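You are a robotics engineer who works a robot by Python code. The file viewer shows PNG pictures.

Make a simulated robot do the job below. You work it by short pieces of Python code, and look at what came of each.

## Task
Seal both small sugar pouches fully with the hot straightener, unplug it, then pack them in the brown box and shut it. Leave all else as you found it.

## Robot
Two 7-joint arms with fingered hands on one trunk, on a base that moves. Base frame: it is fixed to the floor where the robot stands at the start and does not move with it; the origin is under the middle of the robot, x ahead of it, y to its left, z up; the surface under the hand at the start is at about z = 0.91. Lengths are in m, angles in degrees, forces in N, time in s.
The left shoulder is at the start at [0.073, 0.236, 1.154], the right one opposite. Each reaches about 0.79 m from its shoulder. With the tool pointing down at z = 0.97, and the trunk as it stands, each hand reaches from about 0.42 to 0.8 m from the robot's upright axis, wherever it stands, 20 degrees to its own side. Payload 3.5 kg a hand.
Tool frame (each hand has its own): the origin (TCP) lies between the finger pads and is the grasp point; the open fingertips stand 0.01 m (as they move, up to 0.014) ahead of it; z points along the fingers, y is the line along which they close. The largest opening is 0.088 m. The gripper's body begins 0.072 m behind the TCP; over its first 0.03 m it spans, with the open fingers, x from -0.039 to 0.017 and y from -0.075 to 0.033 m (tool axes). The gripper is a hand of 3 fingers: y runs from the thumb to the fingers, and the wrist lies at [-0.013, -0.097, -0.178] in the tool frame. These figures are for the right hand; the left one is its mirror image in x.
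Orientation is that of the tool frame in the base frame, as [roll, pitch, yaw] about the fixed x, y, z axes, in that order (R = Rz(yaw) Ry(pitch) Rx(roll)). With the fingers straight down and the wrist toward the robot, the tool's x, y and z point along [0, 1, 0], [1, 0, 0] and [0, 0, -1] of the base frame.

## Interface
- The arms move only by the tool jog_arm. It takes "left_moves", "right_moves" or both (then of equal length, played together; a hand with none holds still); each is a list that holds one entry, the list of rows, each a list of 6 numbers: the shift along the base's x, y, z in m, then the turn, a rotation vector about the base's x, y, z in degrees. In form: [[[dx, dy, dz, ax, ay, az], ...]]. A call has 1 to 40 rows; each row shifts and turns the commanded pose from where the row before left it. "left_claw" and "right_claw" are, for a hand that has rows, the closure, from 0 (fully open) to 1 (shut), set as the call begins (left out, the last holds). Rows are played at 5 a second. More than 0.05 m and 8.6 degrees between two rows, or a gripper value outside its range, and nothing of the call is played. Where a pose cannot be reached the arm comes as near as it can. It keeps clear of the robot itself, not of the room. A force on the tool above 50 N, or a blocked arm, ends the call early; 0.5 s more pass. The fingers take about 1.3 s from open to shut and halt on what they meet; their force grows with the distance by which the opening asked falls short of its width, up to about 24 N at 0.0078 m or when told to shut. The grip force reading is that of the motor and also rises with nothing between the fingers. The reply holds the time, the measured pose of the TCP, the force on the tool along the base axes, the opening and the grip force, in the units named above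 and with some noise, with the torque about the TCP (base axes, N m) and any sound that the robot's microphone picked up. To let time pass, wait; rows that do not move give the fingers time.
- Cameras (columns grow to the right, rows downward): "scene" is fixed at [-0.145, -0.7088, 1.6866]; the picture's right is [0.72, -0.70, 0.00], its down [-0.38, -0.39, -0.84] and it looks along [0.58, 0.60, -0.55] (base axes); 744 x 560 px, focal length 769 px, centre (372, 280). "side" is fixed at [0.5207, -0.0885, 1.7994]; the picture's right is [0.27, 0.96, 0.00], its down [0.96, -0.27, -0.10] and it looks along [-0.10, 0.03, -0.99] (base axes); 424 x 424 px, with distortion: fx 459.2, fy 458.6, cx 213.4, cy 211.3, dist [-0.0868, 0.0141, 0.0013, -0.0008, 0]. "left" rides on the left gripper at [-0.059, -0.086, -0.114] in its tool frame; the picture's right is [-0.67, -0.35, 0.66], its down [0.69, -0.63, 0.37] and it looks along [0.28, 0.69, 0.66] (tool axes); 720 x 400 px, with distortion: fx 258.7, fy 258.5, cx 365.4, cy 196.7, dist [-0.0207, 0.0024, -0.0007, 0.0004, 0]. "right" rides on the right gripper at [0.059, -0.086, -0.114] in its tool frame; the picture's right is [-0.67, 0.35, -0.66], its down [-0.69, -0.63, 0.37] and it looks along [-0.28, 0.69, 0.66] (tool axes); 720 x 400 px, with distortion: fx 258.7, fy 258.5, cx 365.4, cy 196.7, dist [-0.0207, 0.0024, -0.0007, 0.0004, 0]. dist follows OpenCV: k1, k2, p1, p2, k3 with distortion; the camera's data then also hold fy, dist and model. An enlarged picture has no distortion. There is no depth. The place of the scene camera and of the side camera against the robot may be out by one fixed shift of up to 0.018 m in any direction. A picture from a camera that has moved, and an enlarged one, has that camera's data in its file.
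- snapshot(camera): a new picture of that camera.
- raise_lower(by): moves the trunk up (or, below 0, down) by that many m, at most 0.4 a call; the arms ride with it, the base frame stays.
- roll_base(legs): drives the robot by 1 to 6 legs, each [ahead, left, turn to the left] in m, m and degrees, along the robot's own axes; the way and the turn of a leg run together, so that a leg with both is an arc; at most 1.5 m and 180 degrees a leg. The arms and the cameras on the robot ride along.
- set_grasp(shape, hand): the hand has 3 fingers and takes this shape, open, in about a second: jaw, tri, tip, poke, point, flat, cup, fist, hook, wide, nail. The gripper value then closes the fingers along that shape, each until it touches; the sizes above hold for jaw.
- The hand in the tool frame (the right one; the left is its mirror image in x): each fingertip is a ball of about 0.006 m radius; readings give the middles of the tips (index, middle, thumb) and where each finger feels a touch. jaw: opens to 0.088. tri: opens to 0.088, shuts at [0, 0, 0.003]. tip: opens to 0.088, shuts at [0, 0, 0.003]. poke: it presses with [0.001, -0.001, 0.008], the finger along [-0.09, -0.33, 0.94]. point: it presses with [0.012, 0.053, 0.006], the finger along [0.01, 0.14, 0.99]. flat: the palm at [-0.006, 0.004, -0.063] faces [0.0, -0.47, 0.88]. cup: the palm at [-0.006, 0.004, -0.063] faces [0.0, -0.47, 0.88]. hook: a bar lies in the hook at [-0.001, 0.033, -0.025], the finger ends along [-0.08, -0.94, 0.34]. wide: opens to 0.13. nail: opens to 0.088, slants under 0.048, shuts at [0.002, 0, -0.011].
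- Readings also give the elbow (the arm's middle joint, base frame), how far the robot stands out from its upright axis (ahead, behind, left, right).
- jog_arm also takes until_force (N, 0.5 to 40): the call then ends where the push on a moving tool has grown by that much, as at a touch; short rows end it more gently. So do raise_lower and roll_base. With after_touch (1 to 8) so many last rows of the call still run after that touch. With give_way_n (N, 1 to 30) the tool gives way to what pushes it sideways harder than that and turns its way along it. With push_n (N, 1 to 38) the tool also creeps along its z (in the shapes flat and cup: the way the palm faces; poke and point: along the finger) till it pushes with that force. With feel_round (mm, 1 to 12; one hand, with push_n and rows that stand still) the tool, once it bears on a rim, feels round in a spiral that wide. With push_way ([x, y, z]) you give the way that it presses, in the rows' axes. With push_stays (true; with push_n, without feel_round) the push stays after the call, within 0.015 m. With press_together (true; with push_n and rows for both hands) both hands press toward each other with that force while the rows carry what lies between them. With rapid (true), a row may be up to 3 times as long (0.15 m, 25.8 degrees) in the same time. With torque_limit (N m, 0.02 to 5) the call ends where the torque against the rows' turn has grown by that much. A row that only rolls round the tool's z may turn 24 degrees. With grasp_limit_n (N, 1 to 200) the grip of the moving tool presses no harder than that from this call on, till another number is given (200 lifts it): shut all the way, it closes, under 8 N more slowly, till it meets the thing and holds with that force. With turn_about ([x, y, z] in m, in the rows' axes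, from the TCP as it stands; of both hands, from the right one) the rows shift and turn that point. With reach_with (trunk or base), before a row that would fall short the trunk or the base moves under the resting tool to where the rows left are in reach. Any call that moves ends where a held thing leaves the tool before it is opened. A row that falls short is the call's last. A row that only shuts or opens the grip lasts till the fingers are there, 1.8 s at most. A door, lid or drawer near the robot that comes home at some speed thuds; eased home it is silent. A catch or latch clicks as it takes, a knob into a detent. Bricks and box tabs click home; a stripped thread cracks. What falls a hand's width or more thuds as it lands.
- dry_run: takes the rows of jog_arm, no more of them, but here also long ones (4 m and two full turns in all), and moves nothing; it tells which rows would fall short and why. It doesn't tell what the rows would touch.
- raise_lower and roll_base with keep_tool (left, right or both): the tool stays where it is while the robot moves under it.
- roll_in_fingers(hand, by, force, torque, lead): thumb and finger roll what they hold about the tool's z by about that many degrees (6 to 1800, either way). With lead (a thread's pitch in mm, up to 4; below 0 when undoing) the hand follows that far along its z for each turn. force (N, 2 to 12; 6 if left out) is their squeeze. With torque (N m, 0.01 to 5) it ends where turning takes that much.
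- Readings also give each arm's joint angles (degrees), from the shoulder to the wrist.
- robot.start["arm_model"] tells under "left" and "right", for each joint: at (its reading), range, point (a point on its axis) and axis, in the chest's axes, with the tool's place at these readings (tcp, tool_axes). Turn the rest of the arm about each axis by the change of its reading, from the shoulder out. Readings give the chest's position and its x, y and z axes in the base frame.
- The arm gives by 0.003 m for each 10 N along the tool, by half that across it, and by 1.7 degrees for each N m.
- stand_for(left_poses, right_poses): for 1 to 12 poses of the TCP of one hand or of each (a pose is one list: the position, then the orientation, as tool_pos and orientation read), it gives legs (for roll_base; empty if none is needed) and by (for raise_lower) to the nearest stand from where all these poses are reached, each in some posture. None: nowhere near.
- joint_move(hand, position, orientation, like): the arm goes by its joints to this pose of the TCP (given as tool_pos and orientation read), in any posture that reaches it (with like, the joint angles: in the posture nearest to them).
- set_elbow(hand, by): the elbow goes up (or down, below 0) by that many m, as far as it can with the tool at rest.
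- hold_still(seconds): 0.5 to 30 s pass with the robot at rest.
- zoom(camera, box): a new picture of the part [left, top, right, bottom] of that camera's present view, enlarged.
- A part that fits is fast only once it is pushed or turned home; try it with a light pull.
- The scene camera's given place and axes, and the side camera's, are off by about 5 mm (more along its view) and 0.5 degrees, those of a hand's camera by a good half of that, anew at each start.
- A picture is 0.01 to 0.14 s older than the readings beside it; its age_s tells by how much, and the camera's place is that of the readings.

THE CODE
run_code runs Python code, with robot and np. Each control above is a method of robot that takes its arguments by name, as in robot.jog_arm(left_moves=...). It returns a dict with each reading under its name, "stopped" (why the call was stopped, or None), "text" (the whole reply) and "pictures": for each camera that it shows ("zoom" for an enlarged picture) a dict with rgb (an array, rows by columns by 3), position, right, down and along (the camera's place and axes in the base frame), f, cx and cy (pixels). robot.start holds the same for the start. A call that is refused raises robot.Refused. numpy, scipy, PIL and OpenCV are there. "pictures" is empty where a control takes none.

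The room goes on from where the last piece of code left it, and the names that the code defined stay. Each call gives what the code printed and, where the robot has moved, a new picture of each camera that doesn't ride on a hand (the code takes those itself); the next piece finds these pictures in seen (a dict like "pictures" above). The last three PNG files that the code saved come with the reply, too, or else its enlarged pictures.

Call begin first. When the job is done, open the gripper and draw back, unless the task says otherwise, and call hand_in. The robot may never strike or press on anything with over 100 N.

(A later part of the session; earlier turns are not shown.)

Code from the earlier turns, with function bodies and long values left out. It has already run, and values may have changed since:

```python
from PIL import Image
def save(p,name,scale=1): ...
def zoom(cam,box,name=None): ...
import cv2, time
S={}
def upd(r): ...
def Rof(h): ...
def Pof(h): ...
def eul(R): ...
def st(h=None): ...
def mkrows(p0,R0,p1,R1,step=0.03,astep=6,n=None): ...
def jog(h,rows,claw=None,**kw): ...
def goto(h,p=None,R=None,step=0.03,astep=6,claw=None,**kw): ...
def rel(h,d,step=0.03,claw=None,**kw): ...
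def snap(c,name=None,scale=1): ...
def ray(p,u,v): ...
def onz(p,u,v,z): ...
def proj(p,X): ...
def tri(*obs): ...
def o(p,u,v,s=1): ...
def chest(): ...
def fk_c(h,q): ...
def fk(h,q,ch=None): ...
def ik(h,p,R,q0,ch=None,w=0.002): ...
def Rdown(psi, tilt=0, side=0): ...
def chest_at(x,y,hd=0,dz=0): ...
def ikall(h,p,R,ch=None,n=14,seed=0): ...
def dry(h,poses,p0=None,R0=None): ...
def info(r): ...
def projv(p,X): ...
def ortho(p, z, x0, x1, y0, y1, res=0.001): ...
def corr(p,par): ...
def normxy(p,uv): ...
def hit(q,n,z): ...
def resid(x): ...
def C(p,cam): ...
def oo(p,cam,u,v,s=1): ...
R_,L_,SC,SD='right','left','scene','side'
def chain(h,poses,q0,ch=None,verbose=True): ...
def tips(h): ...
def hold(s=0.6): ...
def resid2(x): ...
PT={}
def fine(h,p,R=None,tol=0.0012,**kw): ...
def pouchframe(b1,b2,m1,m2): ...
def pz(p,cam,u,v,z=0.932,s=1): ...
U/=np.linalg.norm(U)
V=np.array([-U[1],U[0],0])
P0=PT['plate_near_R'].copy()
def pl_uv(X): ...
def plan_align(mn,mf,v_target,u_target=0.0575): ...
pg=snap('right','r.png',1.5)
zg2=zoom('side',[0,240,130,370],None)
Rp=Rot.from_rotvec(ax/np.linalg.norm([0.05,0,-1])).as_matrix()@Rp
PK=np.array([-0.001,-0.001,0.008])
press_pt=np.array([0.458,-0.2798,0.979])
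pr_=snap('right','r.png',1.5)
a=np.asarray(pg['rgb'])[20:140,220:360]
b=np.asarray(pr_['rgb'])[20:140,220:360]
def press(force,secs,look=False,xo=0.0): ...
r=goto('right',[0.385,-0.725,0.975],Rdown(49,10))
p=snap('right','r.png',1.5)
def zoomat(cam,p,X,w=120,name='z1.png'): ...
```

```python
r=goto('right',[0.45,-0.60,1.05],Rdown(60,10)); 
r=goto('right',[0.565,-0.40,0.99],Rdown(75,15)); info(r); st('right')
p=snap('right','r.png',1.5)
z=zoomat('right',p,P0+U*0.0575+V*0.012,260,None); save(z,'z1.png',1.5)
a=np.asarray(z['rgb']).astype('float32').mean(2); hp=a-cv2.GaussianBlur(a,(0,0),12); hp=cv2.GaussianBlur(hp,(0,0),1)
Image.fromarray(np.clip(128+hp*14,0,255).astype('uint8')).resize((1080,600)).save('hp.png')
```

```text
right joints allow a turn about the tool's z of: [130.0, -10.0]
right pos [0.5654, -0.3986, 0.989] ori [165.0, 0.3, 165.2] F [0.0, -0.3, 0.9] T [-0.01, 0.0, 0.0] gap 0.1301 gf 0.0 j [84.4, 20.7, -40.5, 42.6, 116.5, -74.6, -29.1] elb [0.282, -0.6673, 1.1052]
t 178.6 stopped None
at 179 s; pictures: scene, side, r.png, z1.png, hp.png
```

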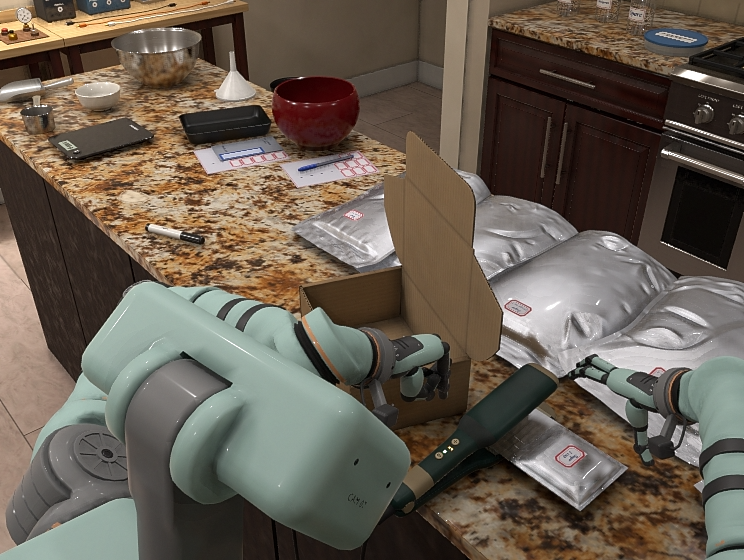

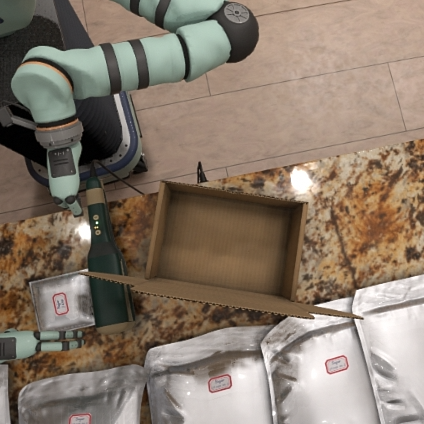

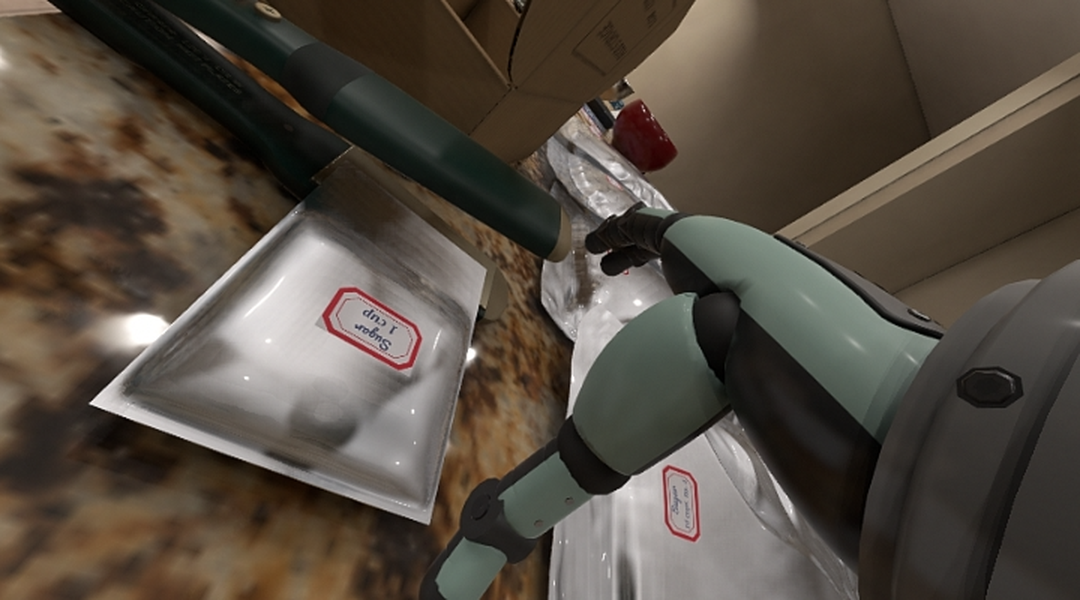

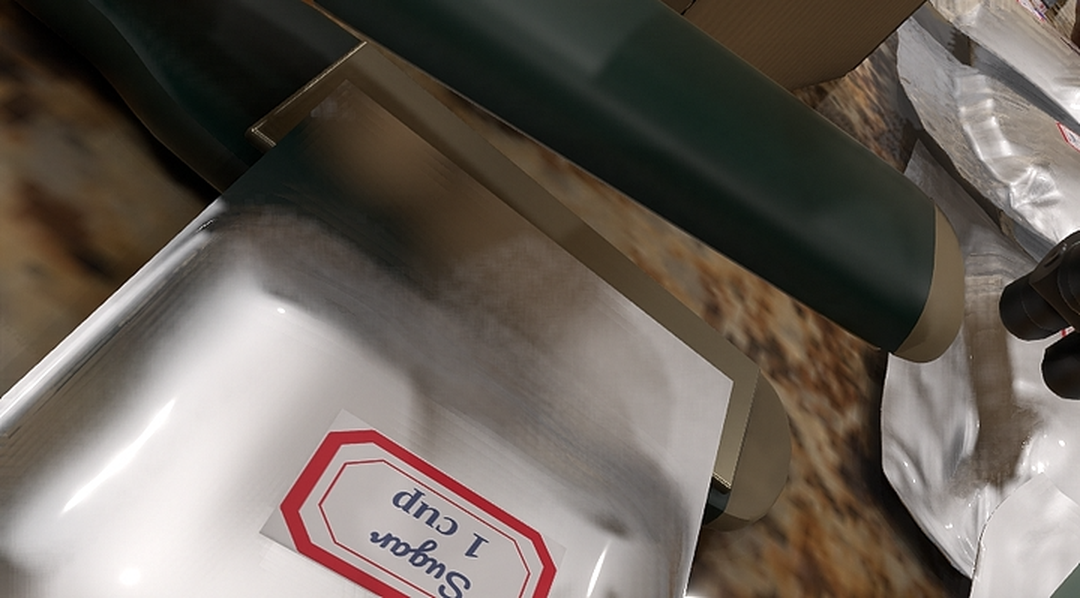

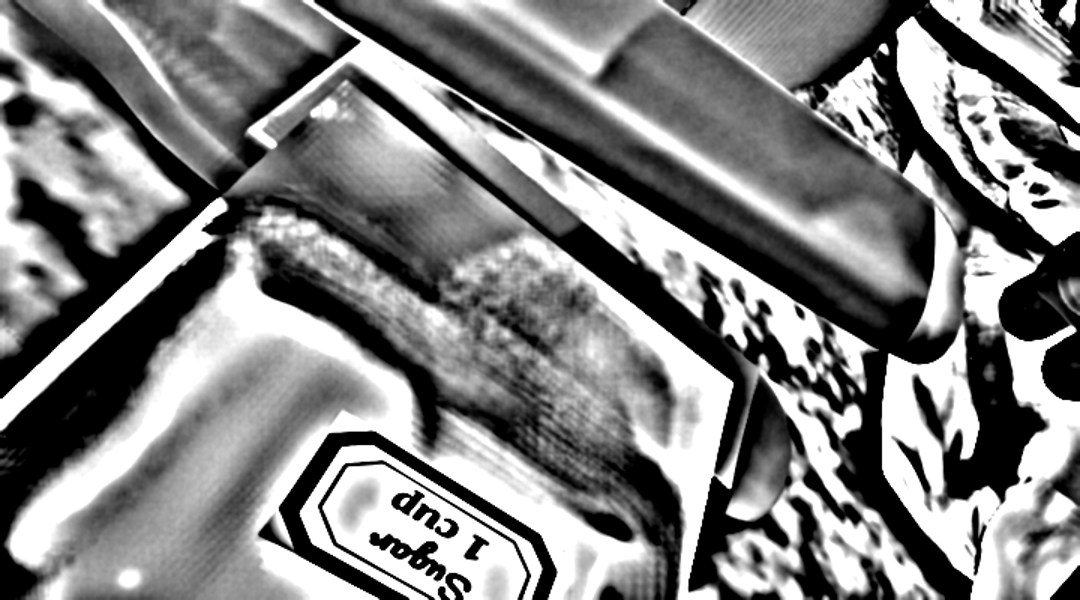

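```python
z=zoom('right',[60,0,220,90],None)
a=np.asarray(z['rgb']).astype('float32'); Image.fromarray(np.clip((a/255)**0.5*300,0,255).astype('uint8')).resize((1080,600),Image.LANCZOS).save('z1.png')
z=zoom('scene',[420,420,480,470],'z2.png')
z=zoom('right',[370,0,480,62],'z3.png')
```

```text
at 179 s; pictures: z1.png, z2.png, z3.png
```

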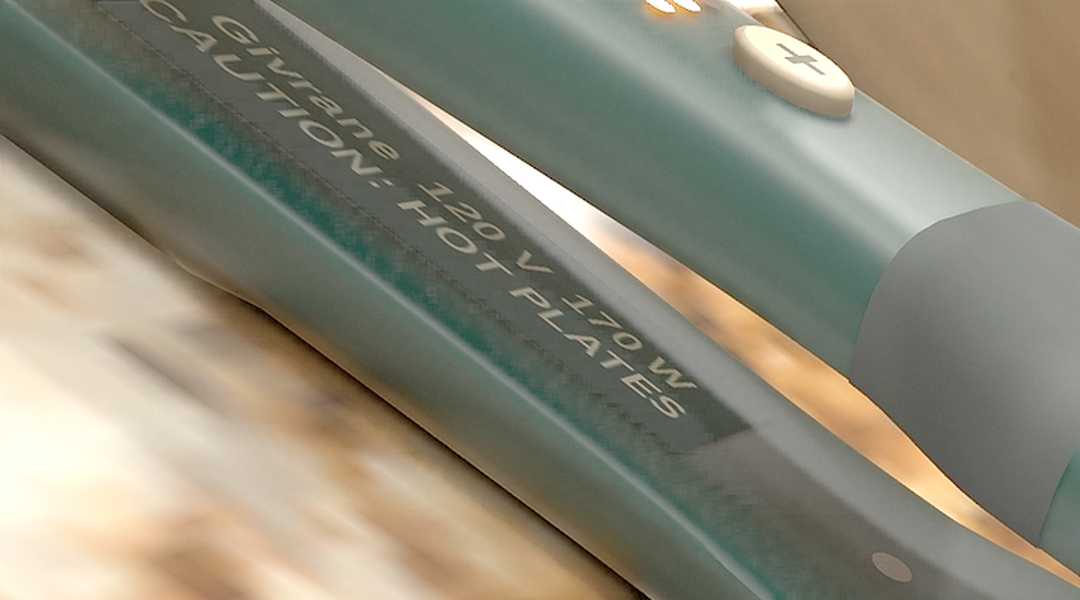

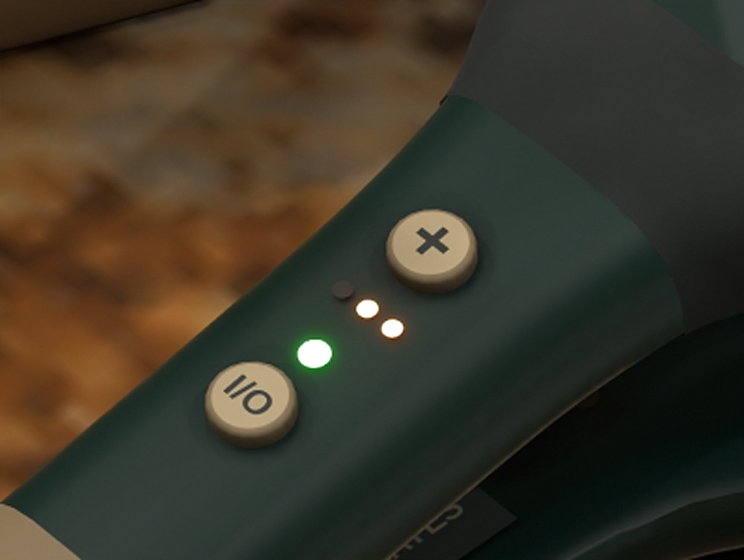

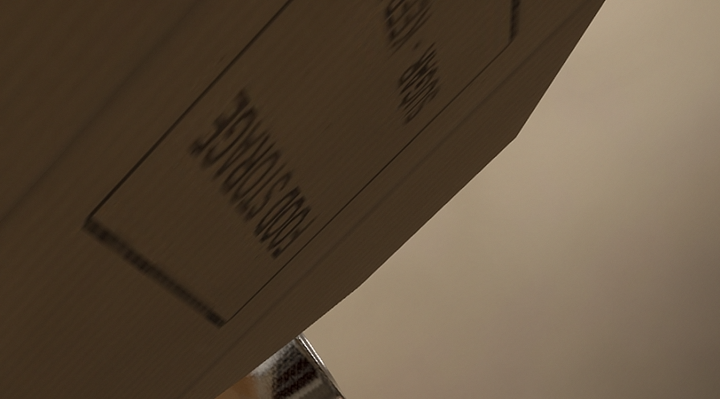

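```python
r=goto('right',[0.555,-0.43,0.995],Rdown(75,15))
r=goto('left',press_pt-Rp@PK+[0,0,0.02],Rp)
pb=snap('right')
zbef=zoomat('right',pb,P0+U*0.0575+V*0.012,220,None)
o_=press(30,10.3,look=False)
zaft=zoomat('right',pb,P0+U*0.0575+V*0.012,220,None)
Image.fromarray(np.vstack([zbef['rgb'],zaft['rgb']]).astype('uint8')).resize((1080,1200),Image.LANCZOS).save('cmp.png')
```

```text
pressed 2.1 [-1.4, 3.5, 29.8] [ 0.4642 -0.279   0.9545]
left joints allow a turn about the tool's z of: [50.0, -90.0]
heard: click
held 10.2 [3.44, 0.95, 31.17] [ 0.4671 -0.2815  0.9561]

up 12.1 [ 0.4582 -0.2785  0.9953]
left joints allow a turn about the tool's z of: [300.0, -50.0]
at 196 s; pictures: scene, side, cmp.png
```

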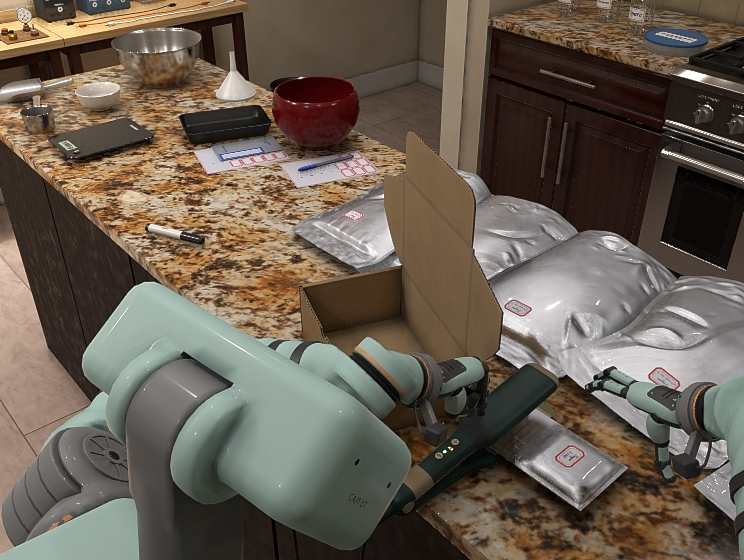

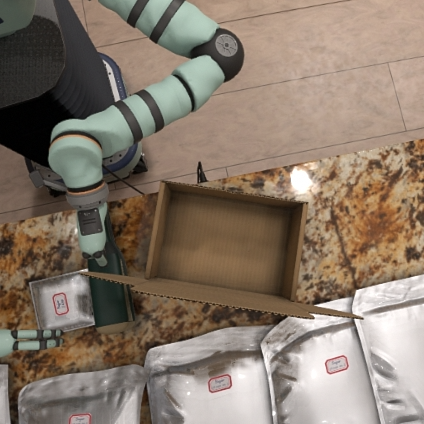

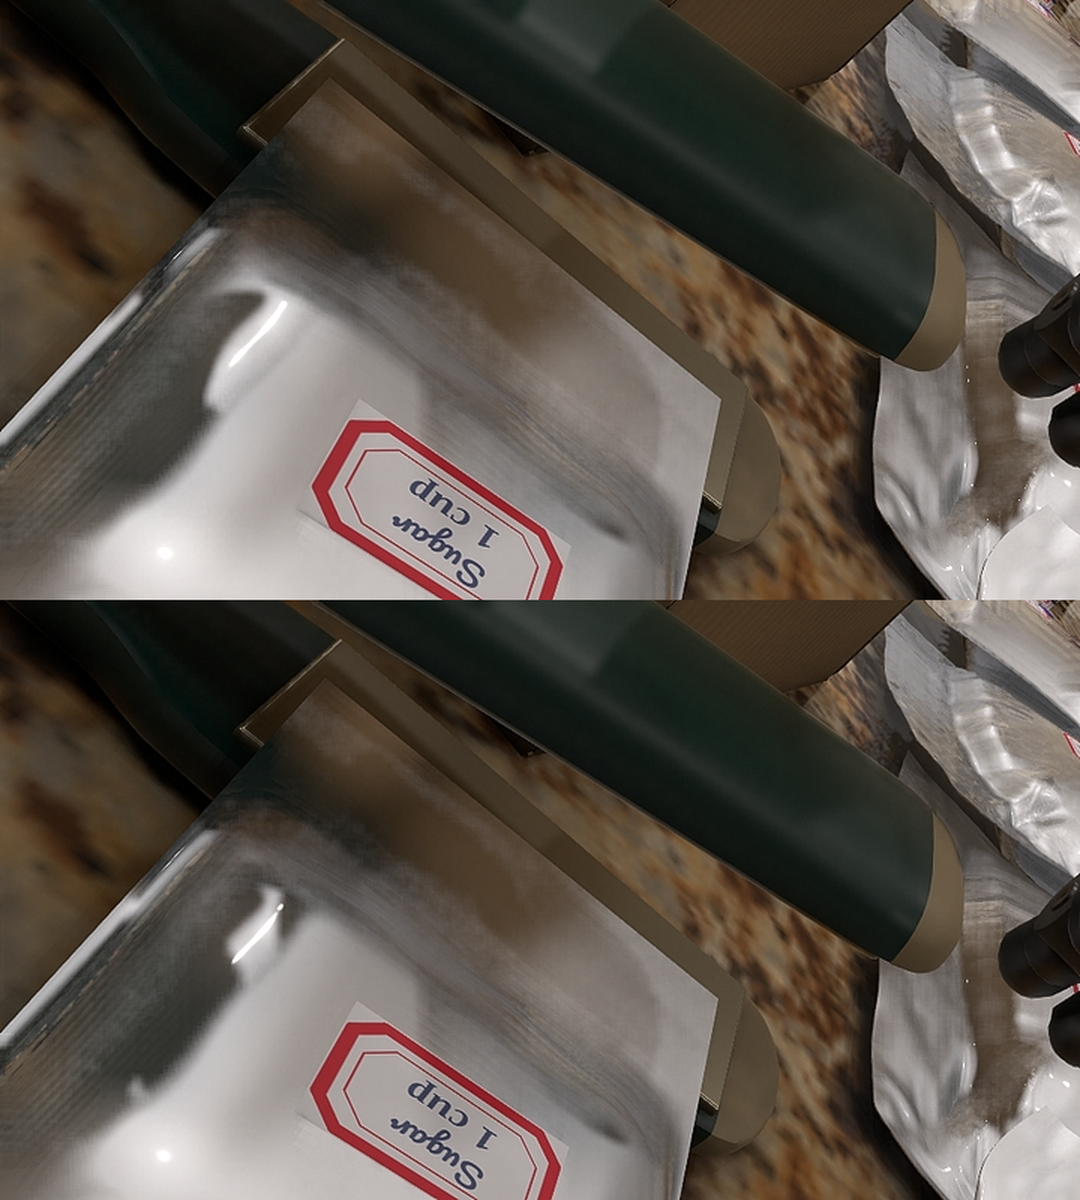

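```python
z=zoom('scene',[410,370,530,470],'z2.png')
pl=snap('left','l.png',1.5)
st('left'); print(tips('left'))
```

```text
left pos [0.458, -0.2762, 0.9974] ori [157.7, 5.0, 86.0] F [-0.2, 0.0, 0.5] T [0.0, 0.02, -0.02] gap 0.0001 gf 0.0 j [57.3, 56.6, -42.1, 124.2, 52.9, -91.7, 96.4] elb [0.1837, 0.0138, 1.0565]
t 195.6 stopped None
[[ 0.4582 -0.2785  0.9953]
 [ 0.4416 -0.2634  1.0326]
 [ 0.4419 -0.2774  1.0289]]
at 196 s; pictures: z2.png, l.png
```

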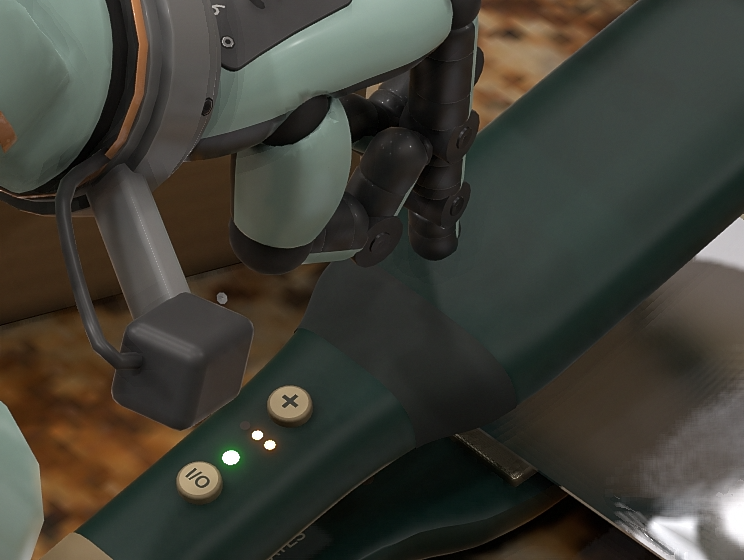

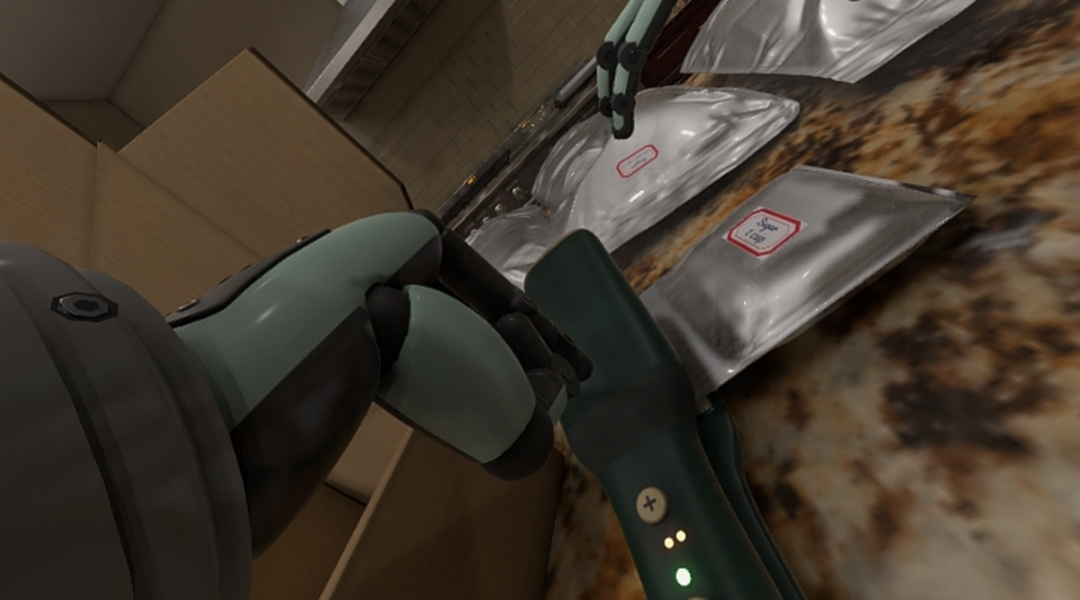

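```python
def upd(r):
    for k in ['left_touch','right_touch','left_mean force','right_mean force']: S.pop(k,None)
    for k,v in r.items():
        if k not in('pictures','text'): S[k]=v
    for l in r.get('text','').split('\n'):
        if l.startswith('heard') or 'out of reach' in l: print('>>',S.get('clock'),l)
    return r
def zoom(cam,box,name=None):
    r=robot.zoom(camera=cam,box=box); p=r['pictures']['zoom']
    if 'heard' in r.get('text',''): print('>> zoom',r['text'])
    if name: save(p,name)
    return p
Rl=Rdown(80,45)
tp=np.array([0.555,-0.385,0.985])
print('cam',tp+Rl@[0.059,-0.086,-0.114],'wrist',tp+Rl@[-0.013,-0.097,-0.178],'body',tp+Rl@[0,-0.075,-0.072],tp+Rl@[0,-0.075,-0.102])
dry('right',[([0.555,-0.43,1.01],Rdown(75,15)),(tp+[0,0,0.02],Rl),(tp,Rl)])
```

```text
cam [ 0.4723 -0.514   1.0048] wrist [ 0.534  -0.5788  1.0423] body [ 0.537  -0.4874  0.9829] [ 0.5333 -0.5083  1.0041]
5 every row is in reach
right fingertips at the last pose, as now bent (base frame): [[0.557, -0.343, 1.043], [0.572, -0.344, 1.042], [0.545, -0.443, 0.943]]
at 196 s; pictures: scene, side
```

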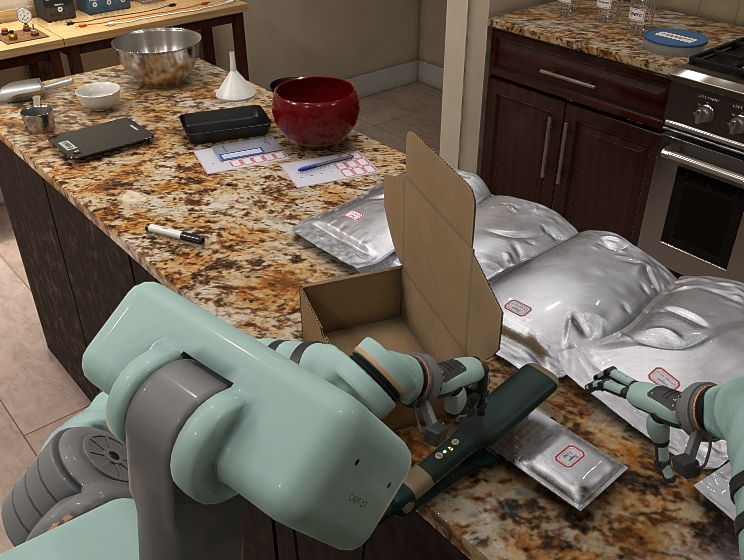

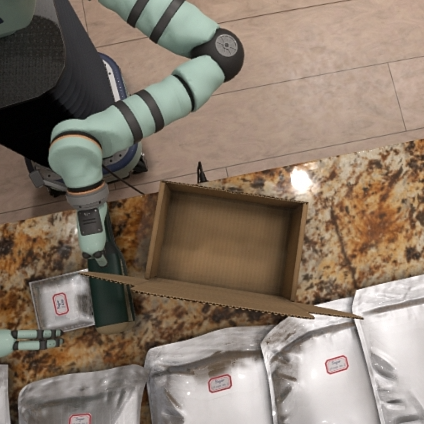

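```python
ims=[]
for i in range(8):
    hold(4.0); z=zoom('scene',[428,428,468,466]); ims.append(cv2.resize(np.asarray(z['rgb']).astype('uint8'),(248,186),interpolation=cv2.INTER_AREA))
Image.fromarray(np.vstack([np.hstack(ims[:4]),np.hstack(ims[4:])])).save('z1.png')
z=zoom('scene',[480,390,600,480],'z2.png')
```

```text
at 228 s; pictures: scene, side, z1.png, z2.png
```

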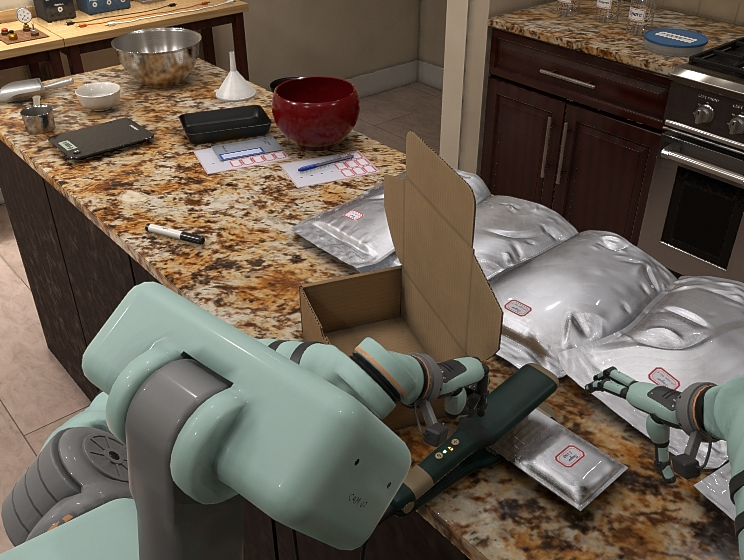

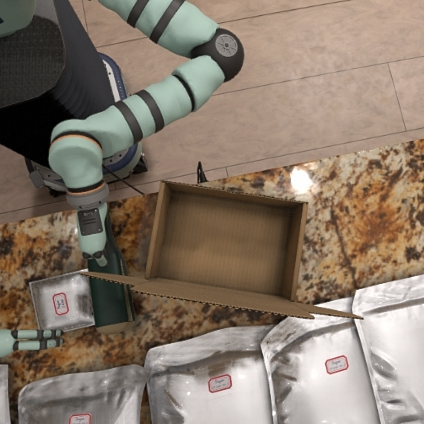

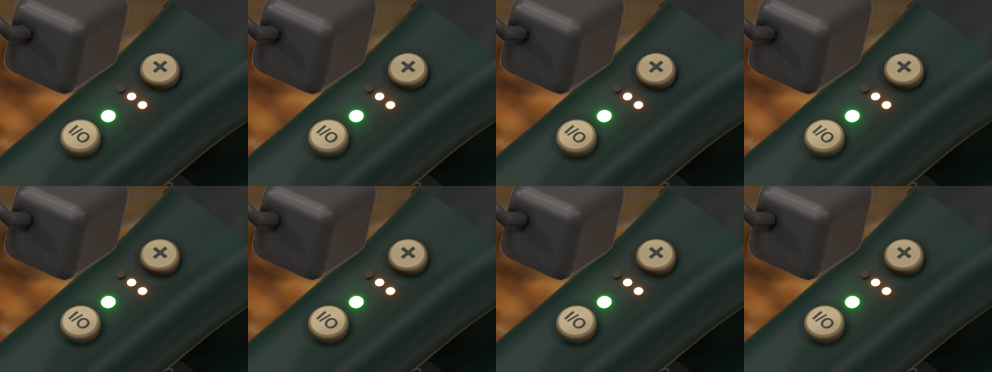

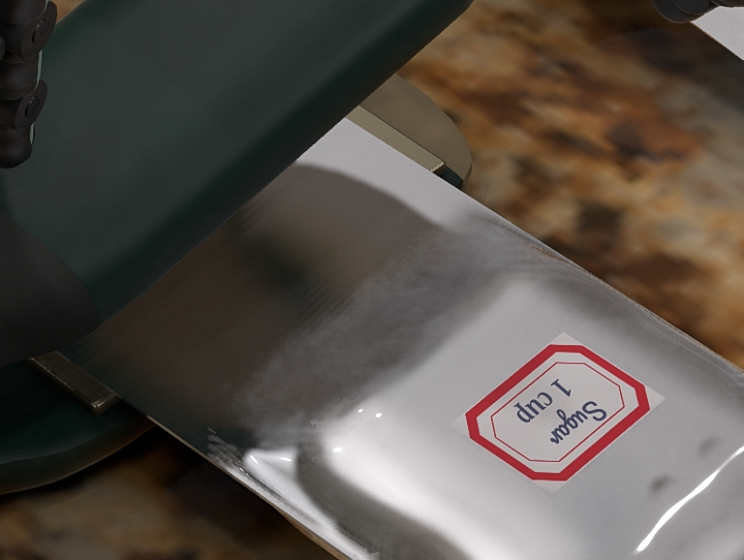

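```python
TIPBOX=[505,385,575,438]
def probe(forces):
    tp=tips('left')[0]
    start=np.array([0.4595,-0.2800,0.988])
    r=goto('left',Pof('left')+start-tp,step=0.01)
    r=jog('left',[list(U*0.001+[0,0,-0.0048])+[0,0,0]]*5)
    t0=S['clock']; out=[]
    for f in forces:
        r=jog('left',[[0]*6]*6,push_n=f,push_way=[0,0,-1],push_stays=True); print(f,round(S['clock']-t0,1),S['left_wrist_force'],tips('left')[0])
        out.append(zoom('scene',TIPBOX))
    zr=zoomat('right',pb,P0+U*0.115+V*0.0,80,None)
    r=jog('left',[[0,0,0.014,0,0,0]]+[list(-U*0.002+[0,0,0.01])+[0,0,0]]*3+[[0,0,0.012,0,0,0]]); print('up',round(S['clock']-t0,1),tips('left')[0])
    return out,zr
with_p,zr_with=probe([10,30])
Image.fromarray(np.hstack([p['rgb'] for p in with_p]).astype('uint8')).save('z1.png'); save(zr_with,'z2.png')
```

```text
>> 231.2 heard: click
10 1.6 [0.9, -0.5, 3.4] [ 0.4671 -0.2806  0.9568]
30 3.3 [-3.2, 0.7, 30.8] [ 0.4654 -0.2798  0.9554]
up 4.8 [ 0.4603 -0.2796  0.9958]
at 234 s; pictures: scene, side, z1.png, z2.png
```

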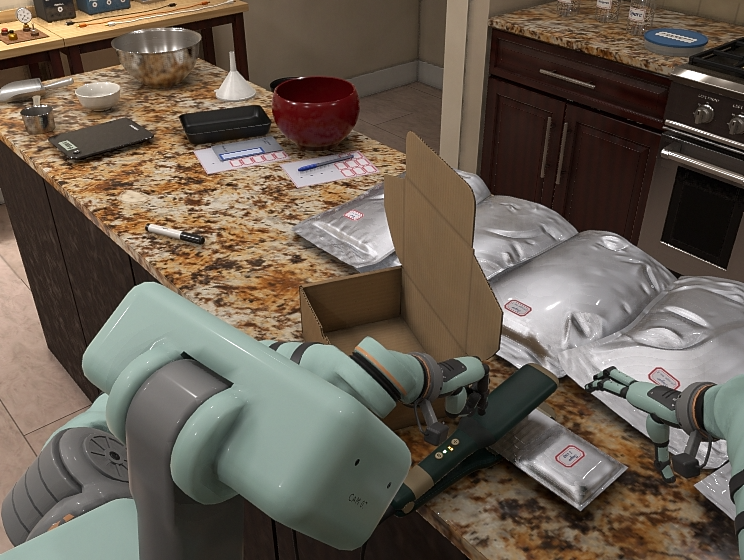

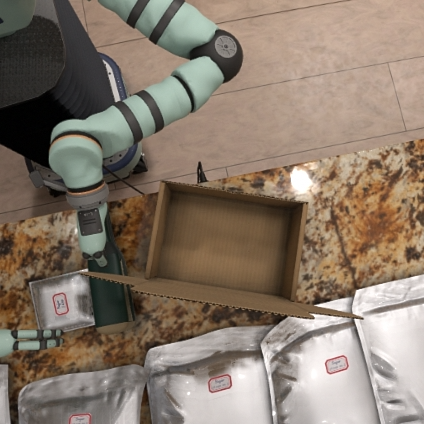

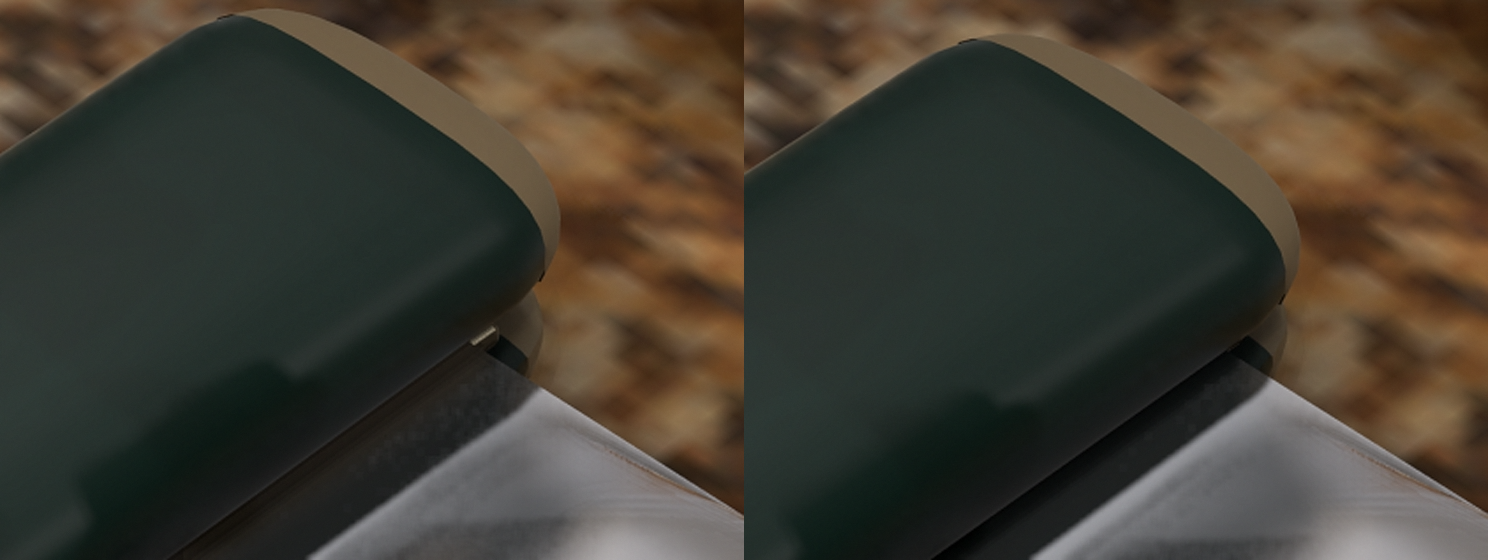

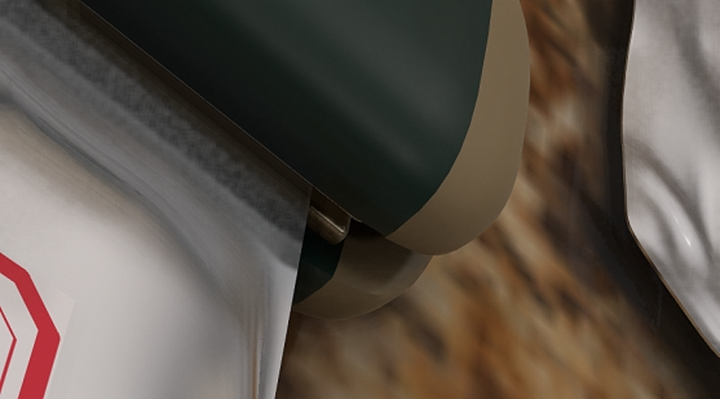

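```python
def pouch_from_side(z,uv1,uv2):
    # the two closed-end corners (near, far) in a side zoom
    a=pz(z,SD,*uv1,s=2); b=pz(z,SD,*uv2,s=2); ang=np.degrees(np.arctan2(*(b-a)[[1,0]]))
    d=np.array([-np.sin(np.radians(ang)),np.cos(np.radians(ang)),0])
    return (a+b)/2,ang,d
bc,ang,d=pouch_from_side(zg2,(201,271),(267,623)); print(pl_uv(bc),ang)
def grip_pouch(g,psi,force=7,z=0.921,tilt=6):
    yv=np.array([np.cos(np.radians(psi)),np.sin(np.radians(psi)),0])
    g=np.array([g[0],g[1],z])+0.002*yv
    r=goto('right',g+[0,0,0.07],Rdown(psi,tilt),claw=0.0)
    r=fine('right',g+[0,0,0.03],Rdown(psi,tilt),step=0.02)
    r=goto('right',g,Rdown(psi,tilt),step=0.006,until_force=5)
    r=jog('right',[[0]*6]*10,claw=1.0,grasp_limit_n=force); st('right'); print(S['right_mean force'],S.get('right_touch'))
r=goto('left',Pof('left')+[-0.10,0.04,0.09])
grip_pouch(bc+0.035*d,ang)
r=rel('right',-V*0.075,step=0.005)
r=jog('right',[[0]*6]*6,claw=0.0)
r=rel('right',[0,0,0.07],step=0.02)
r=goto('right',[0.555,-0.43,0.995],Rdown(75,15)); 
zg2=zoom('side',[0,240,130,370],None); save(zg2,'z3.png',2)
r=goto('left',press_pt-Rp@PK+[0,0,0.02],Rp)
pb=snap('right','r.png',1.5)
no_p,zr_no=probe([10,30])
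Image.fromarray(np.hstack([with_p[1]['rgb'],no_p[1]['rgb']]).astype('uint8')).save('z1.png')
```

```text
[ 0.0607 -0.1292  0.932 ] -2.592806133392509
right pos [0.5211, -0.4032, 0.9214] ori [174.3, -0.1, 87.8] F [2.8, -0.4, 3.9] T [-0.01, 0.14, -0.01] gap 0.1124 gf 7.3 j [83.6, 22.7, -66.6, 78.2, 63.9, -95.2, 104.8] elb [0.2772, -0.6749, 1.0887]
t 247.2 stopped None
[1.1, 0.09, 2.9] [[0.0067, 0.0517, -0.0054], [-0.0093, 0.0509, -0.004], [-0.0009, -0.054, -0.0165]]
STOPPED: stopped in row 11 (right hand): the held thing left the tool; the commanded pose is now the measured one
>> 262.6 heard: click
10 1.6 [1.4, 0.0, 4.2] [ 0.4644 -0.2792  0.9579]
30 3.2 [0.0, 2.4, 29.0] [ 0.4637 -0.2786  0.9539]
up 4.8 [ 0.4541 -0.2791  0.9964]
at 266 s; pictures: scene, side, z3.png, r.png, z1.png
```

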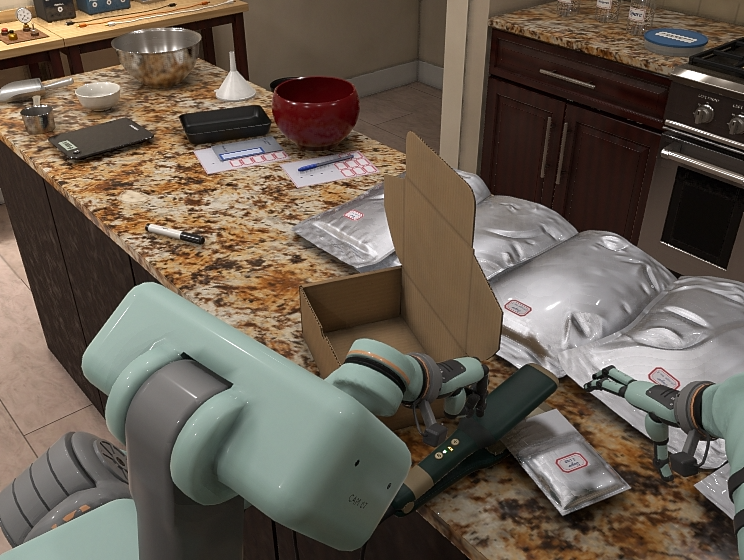

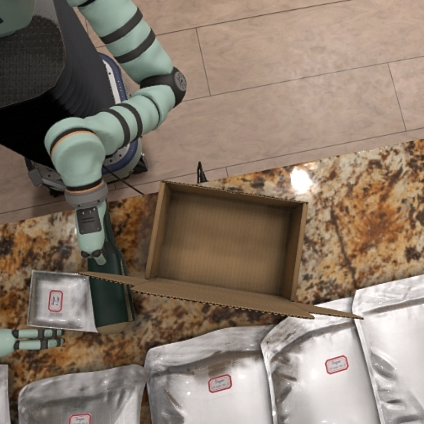

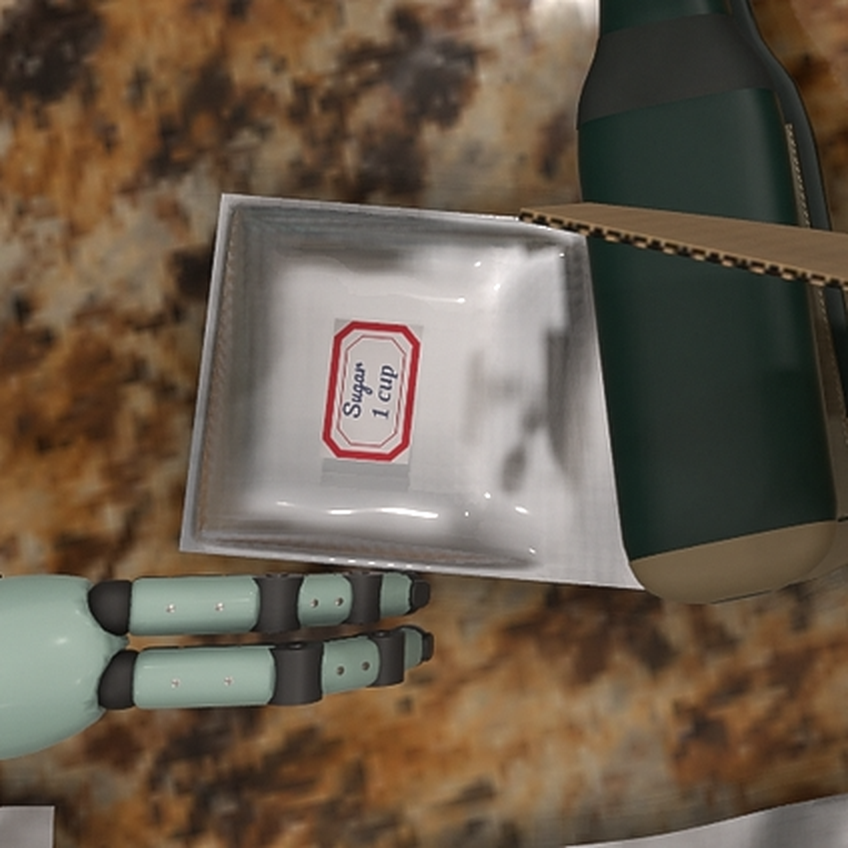

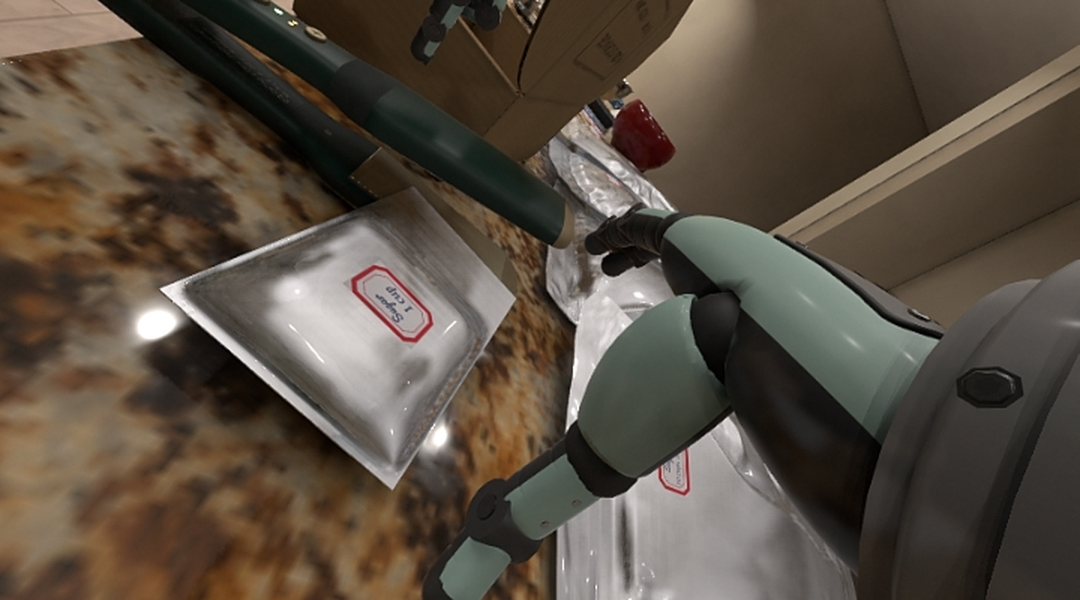

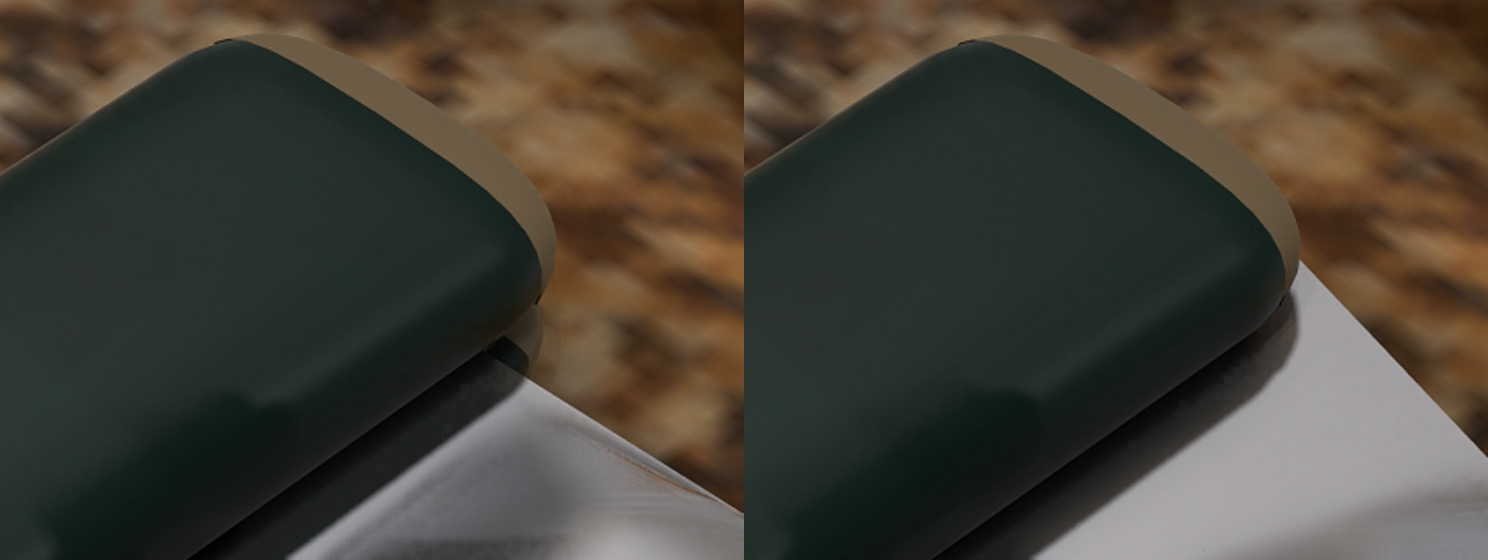

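```python
r=goto('left',Pof('left')+[-0.10,0.04,0.09])
zg2=zoom('side',[0,240,130,370],None)
bc,ang,d=pouch_from_side(zg2,(220,193),(180,551)); print(pl_uv(bc),ang)
grip_pouch(bc+0.065*d,ang,force=10)
for i in range(4):
    r=rel('right',-d*0.005,step=0.002); hold(0.5); print(Pof('right'),S['right_mean force'],S['right_finger_gap'],S['right_grip_force'])
zg2=zoom('side',[0,240,130,370],None); save(zg2,'z3.png',2)
pg=snap('right','r.png',1.5)
```

```text
[ 0.037  -0.1356  0.932 ] -19.695146780075476
right pos [0.5171, -0.3829, 0.9219] ori [174.0, 0.0, 70.1] F [0.9, 0.6, 3.4] T [0.01, -0.01, -0.02] gap 0.1045 gf 10.3 j [87.0, 12.7, -67.1, 67.0, 68.5, -110.1, 124.9] elb [0.2744, -0.6183, 1.0921]
t 279.3 stopped None
[0.28, 0.02, 2.14] [[0.0063, 0.0515, -0.0052], [-0.0092, 0.0502, -0.0037], [-0.0005, -0.053, -0.0166]]
[ 0.5141 -0.3867  0.9216] [0.86, 2.16, 4.4] 0.1043 9.9
[ 0.512  -0.3928  0.9215] [0.67, 2.48, 4.92] 0.1042 9.5
[ 0.5098 -0.3961  0.9226] [1.49, 2.04, 4.54] 0.1035 9.8
[ 0.5083 -0.4005  0.9226] [0.51, 2.65, 4.88] 0.1037 9.7
at 285 s; pictures: scene, side, z3.png, r.png
```

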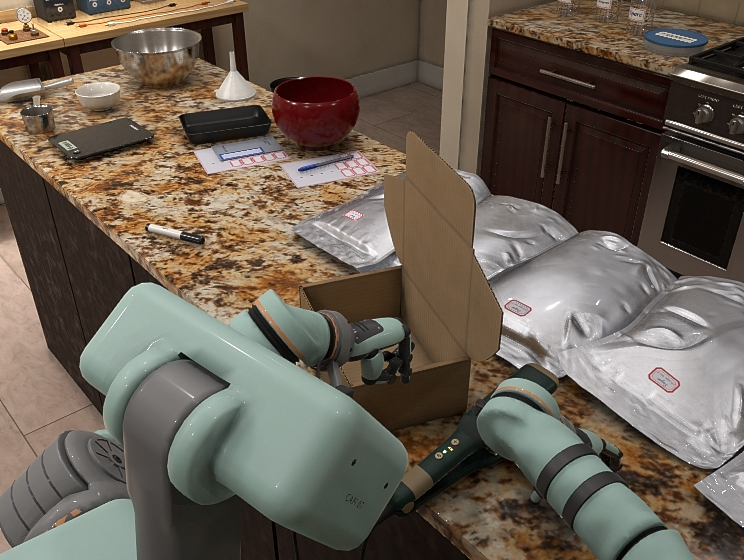

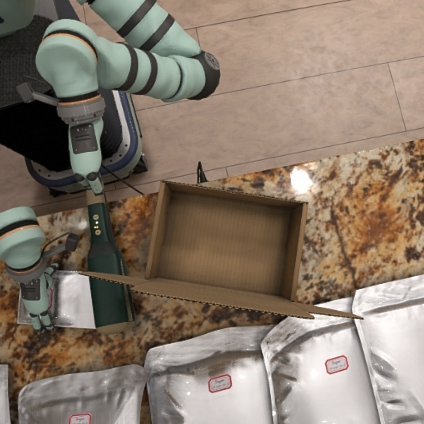

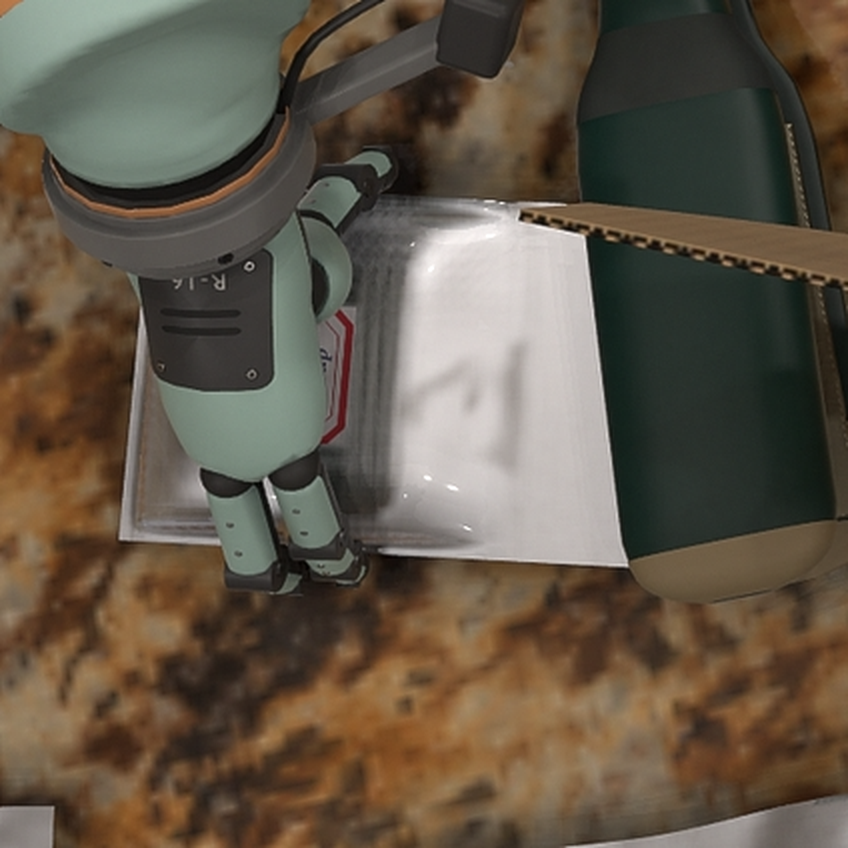

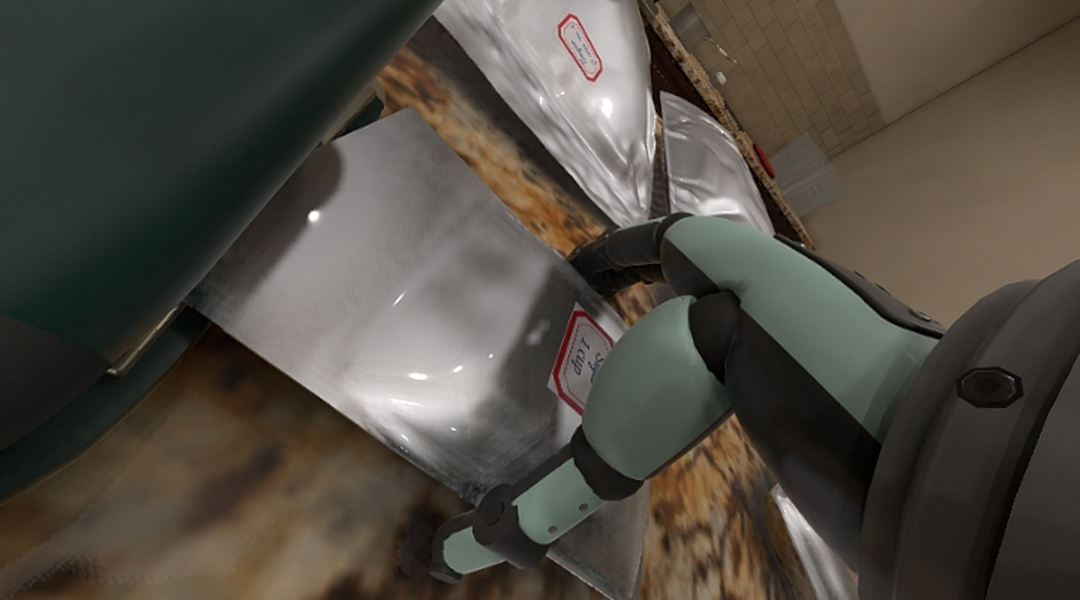

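```python
r=goto('right',[0.514,-0.44,0.9225],Rdown(-4.4,6),step=0.003,astep=1.5); hold(0.5); st('right')
zg2=zoom('side',[0,240,130,370],None); save(zg2,'z3.png',2)
pg=snap('right','r.png',1.5)
z=zoom('right',[30,20,330,187],None); save(z,'z1.png',1.5)
```

```text
right pos [0.5134, -0.4409, 0.923] ori [173.7, -0.3, 85.5] F [-0.9, 3.2, 4.6] T [0.03, 0.14, -0.08] gap 0.1024 gf 9.8 j [81.8, 29.4, -66.9, 86.3, 65.2, -97.9, 109.0] elb [0.273, -0.708, 1.0898]
t 288.8 stopped None
at 289 s; pictures: scene, side, z3.png, r.png, z1.png
```

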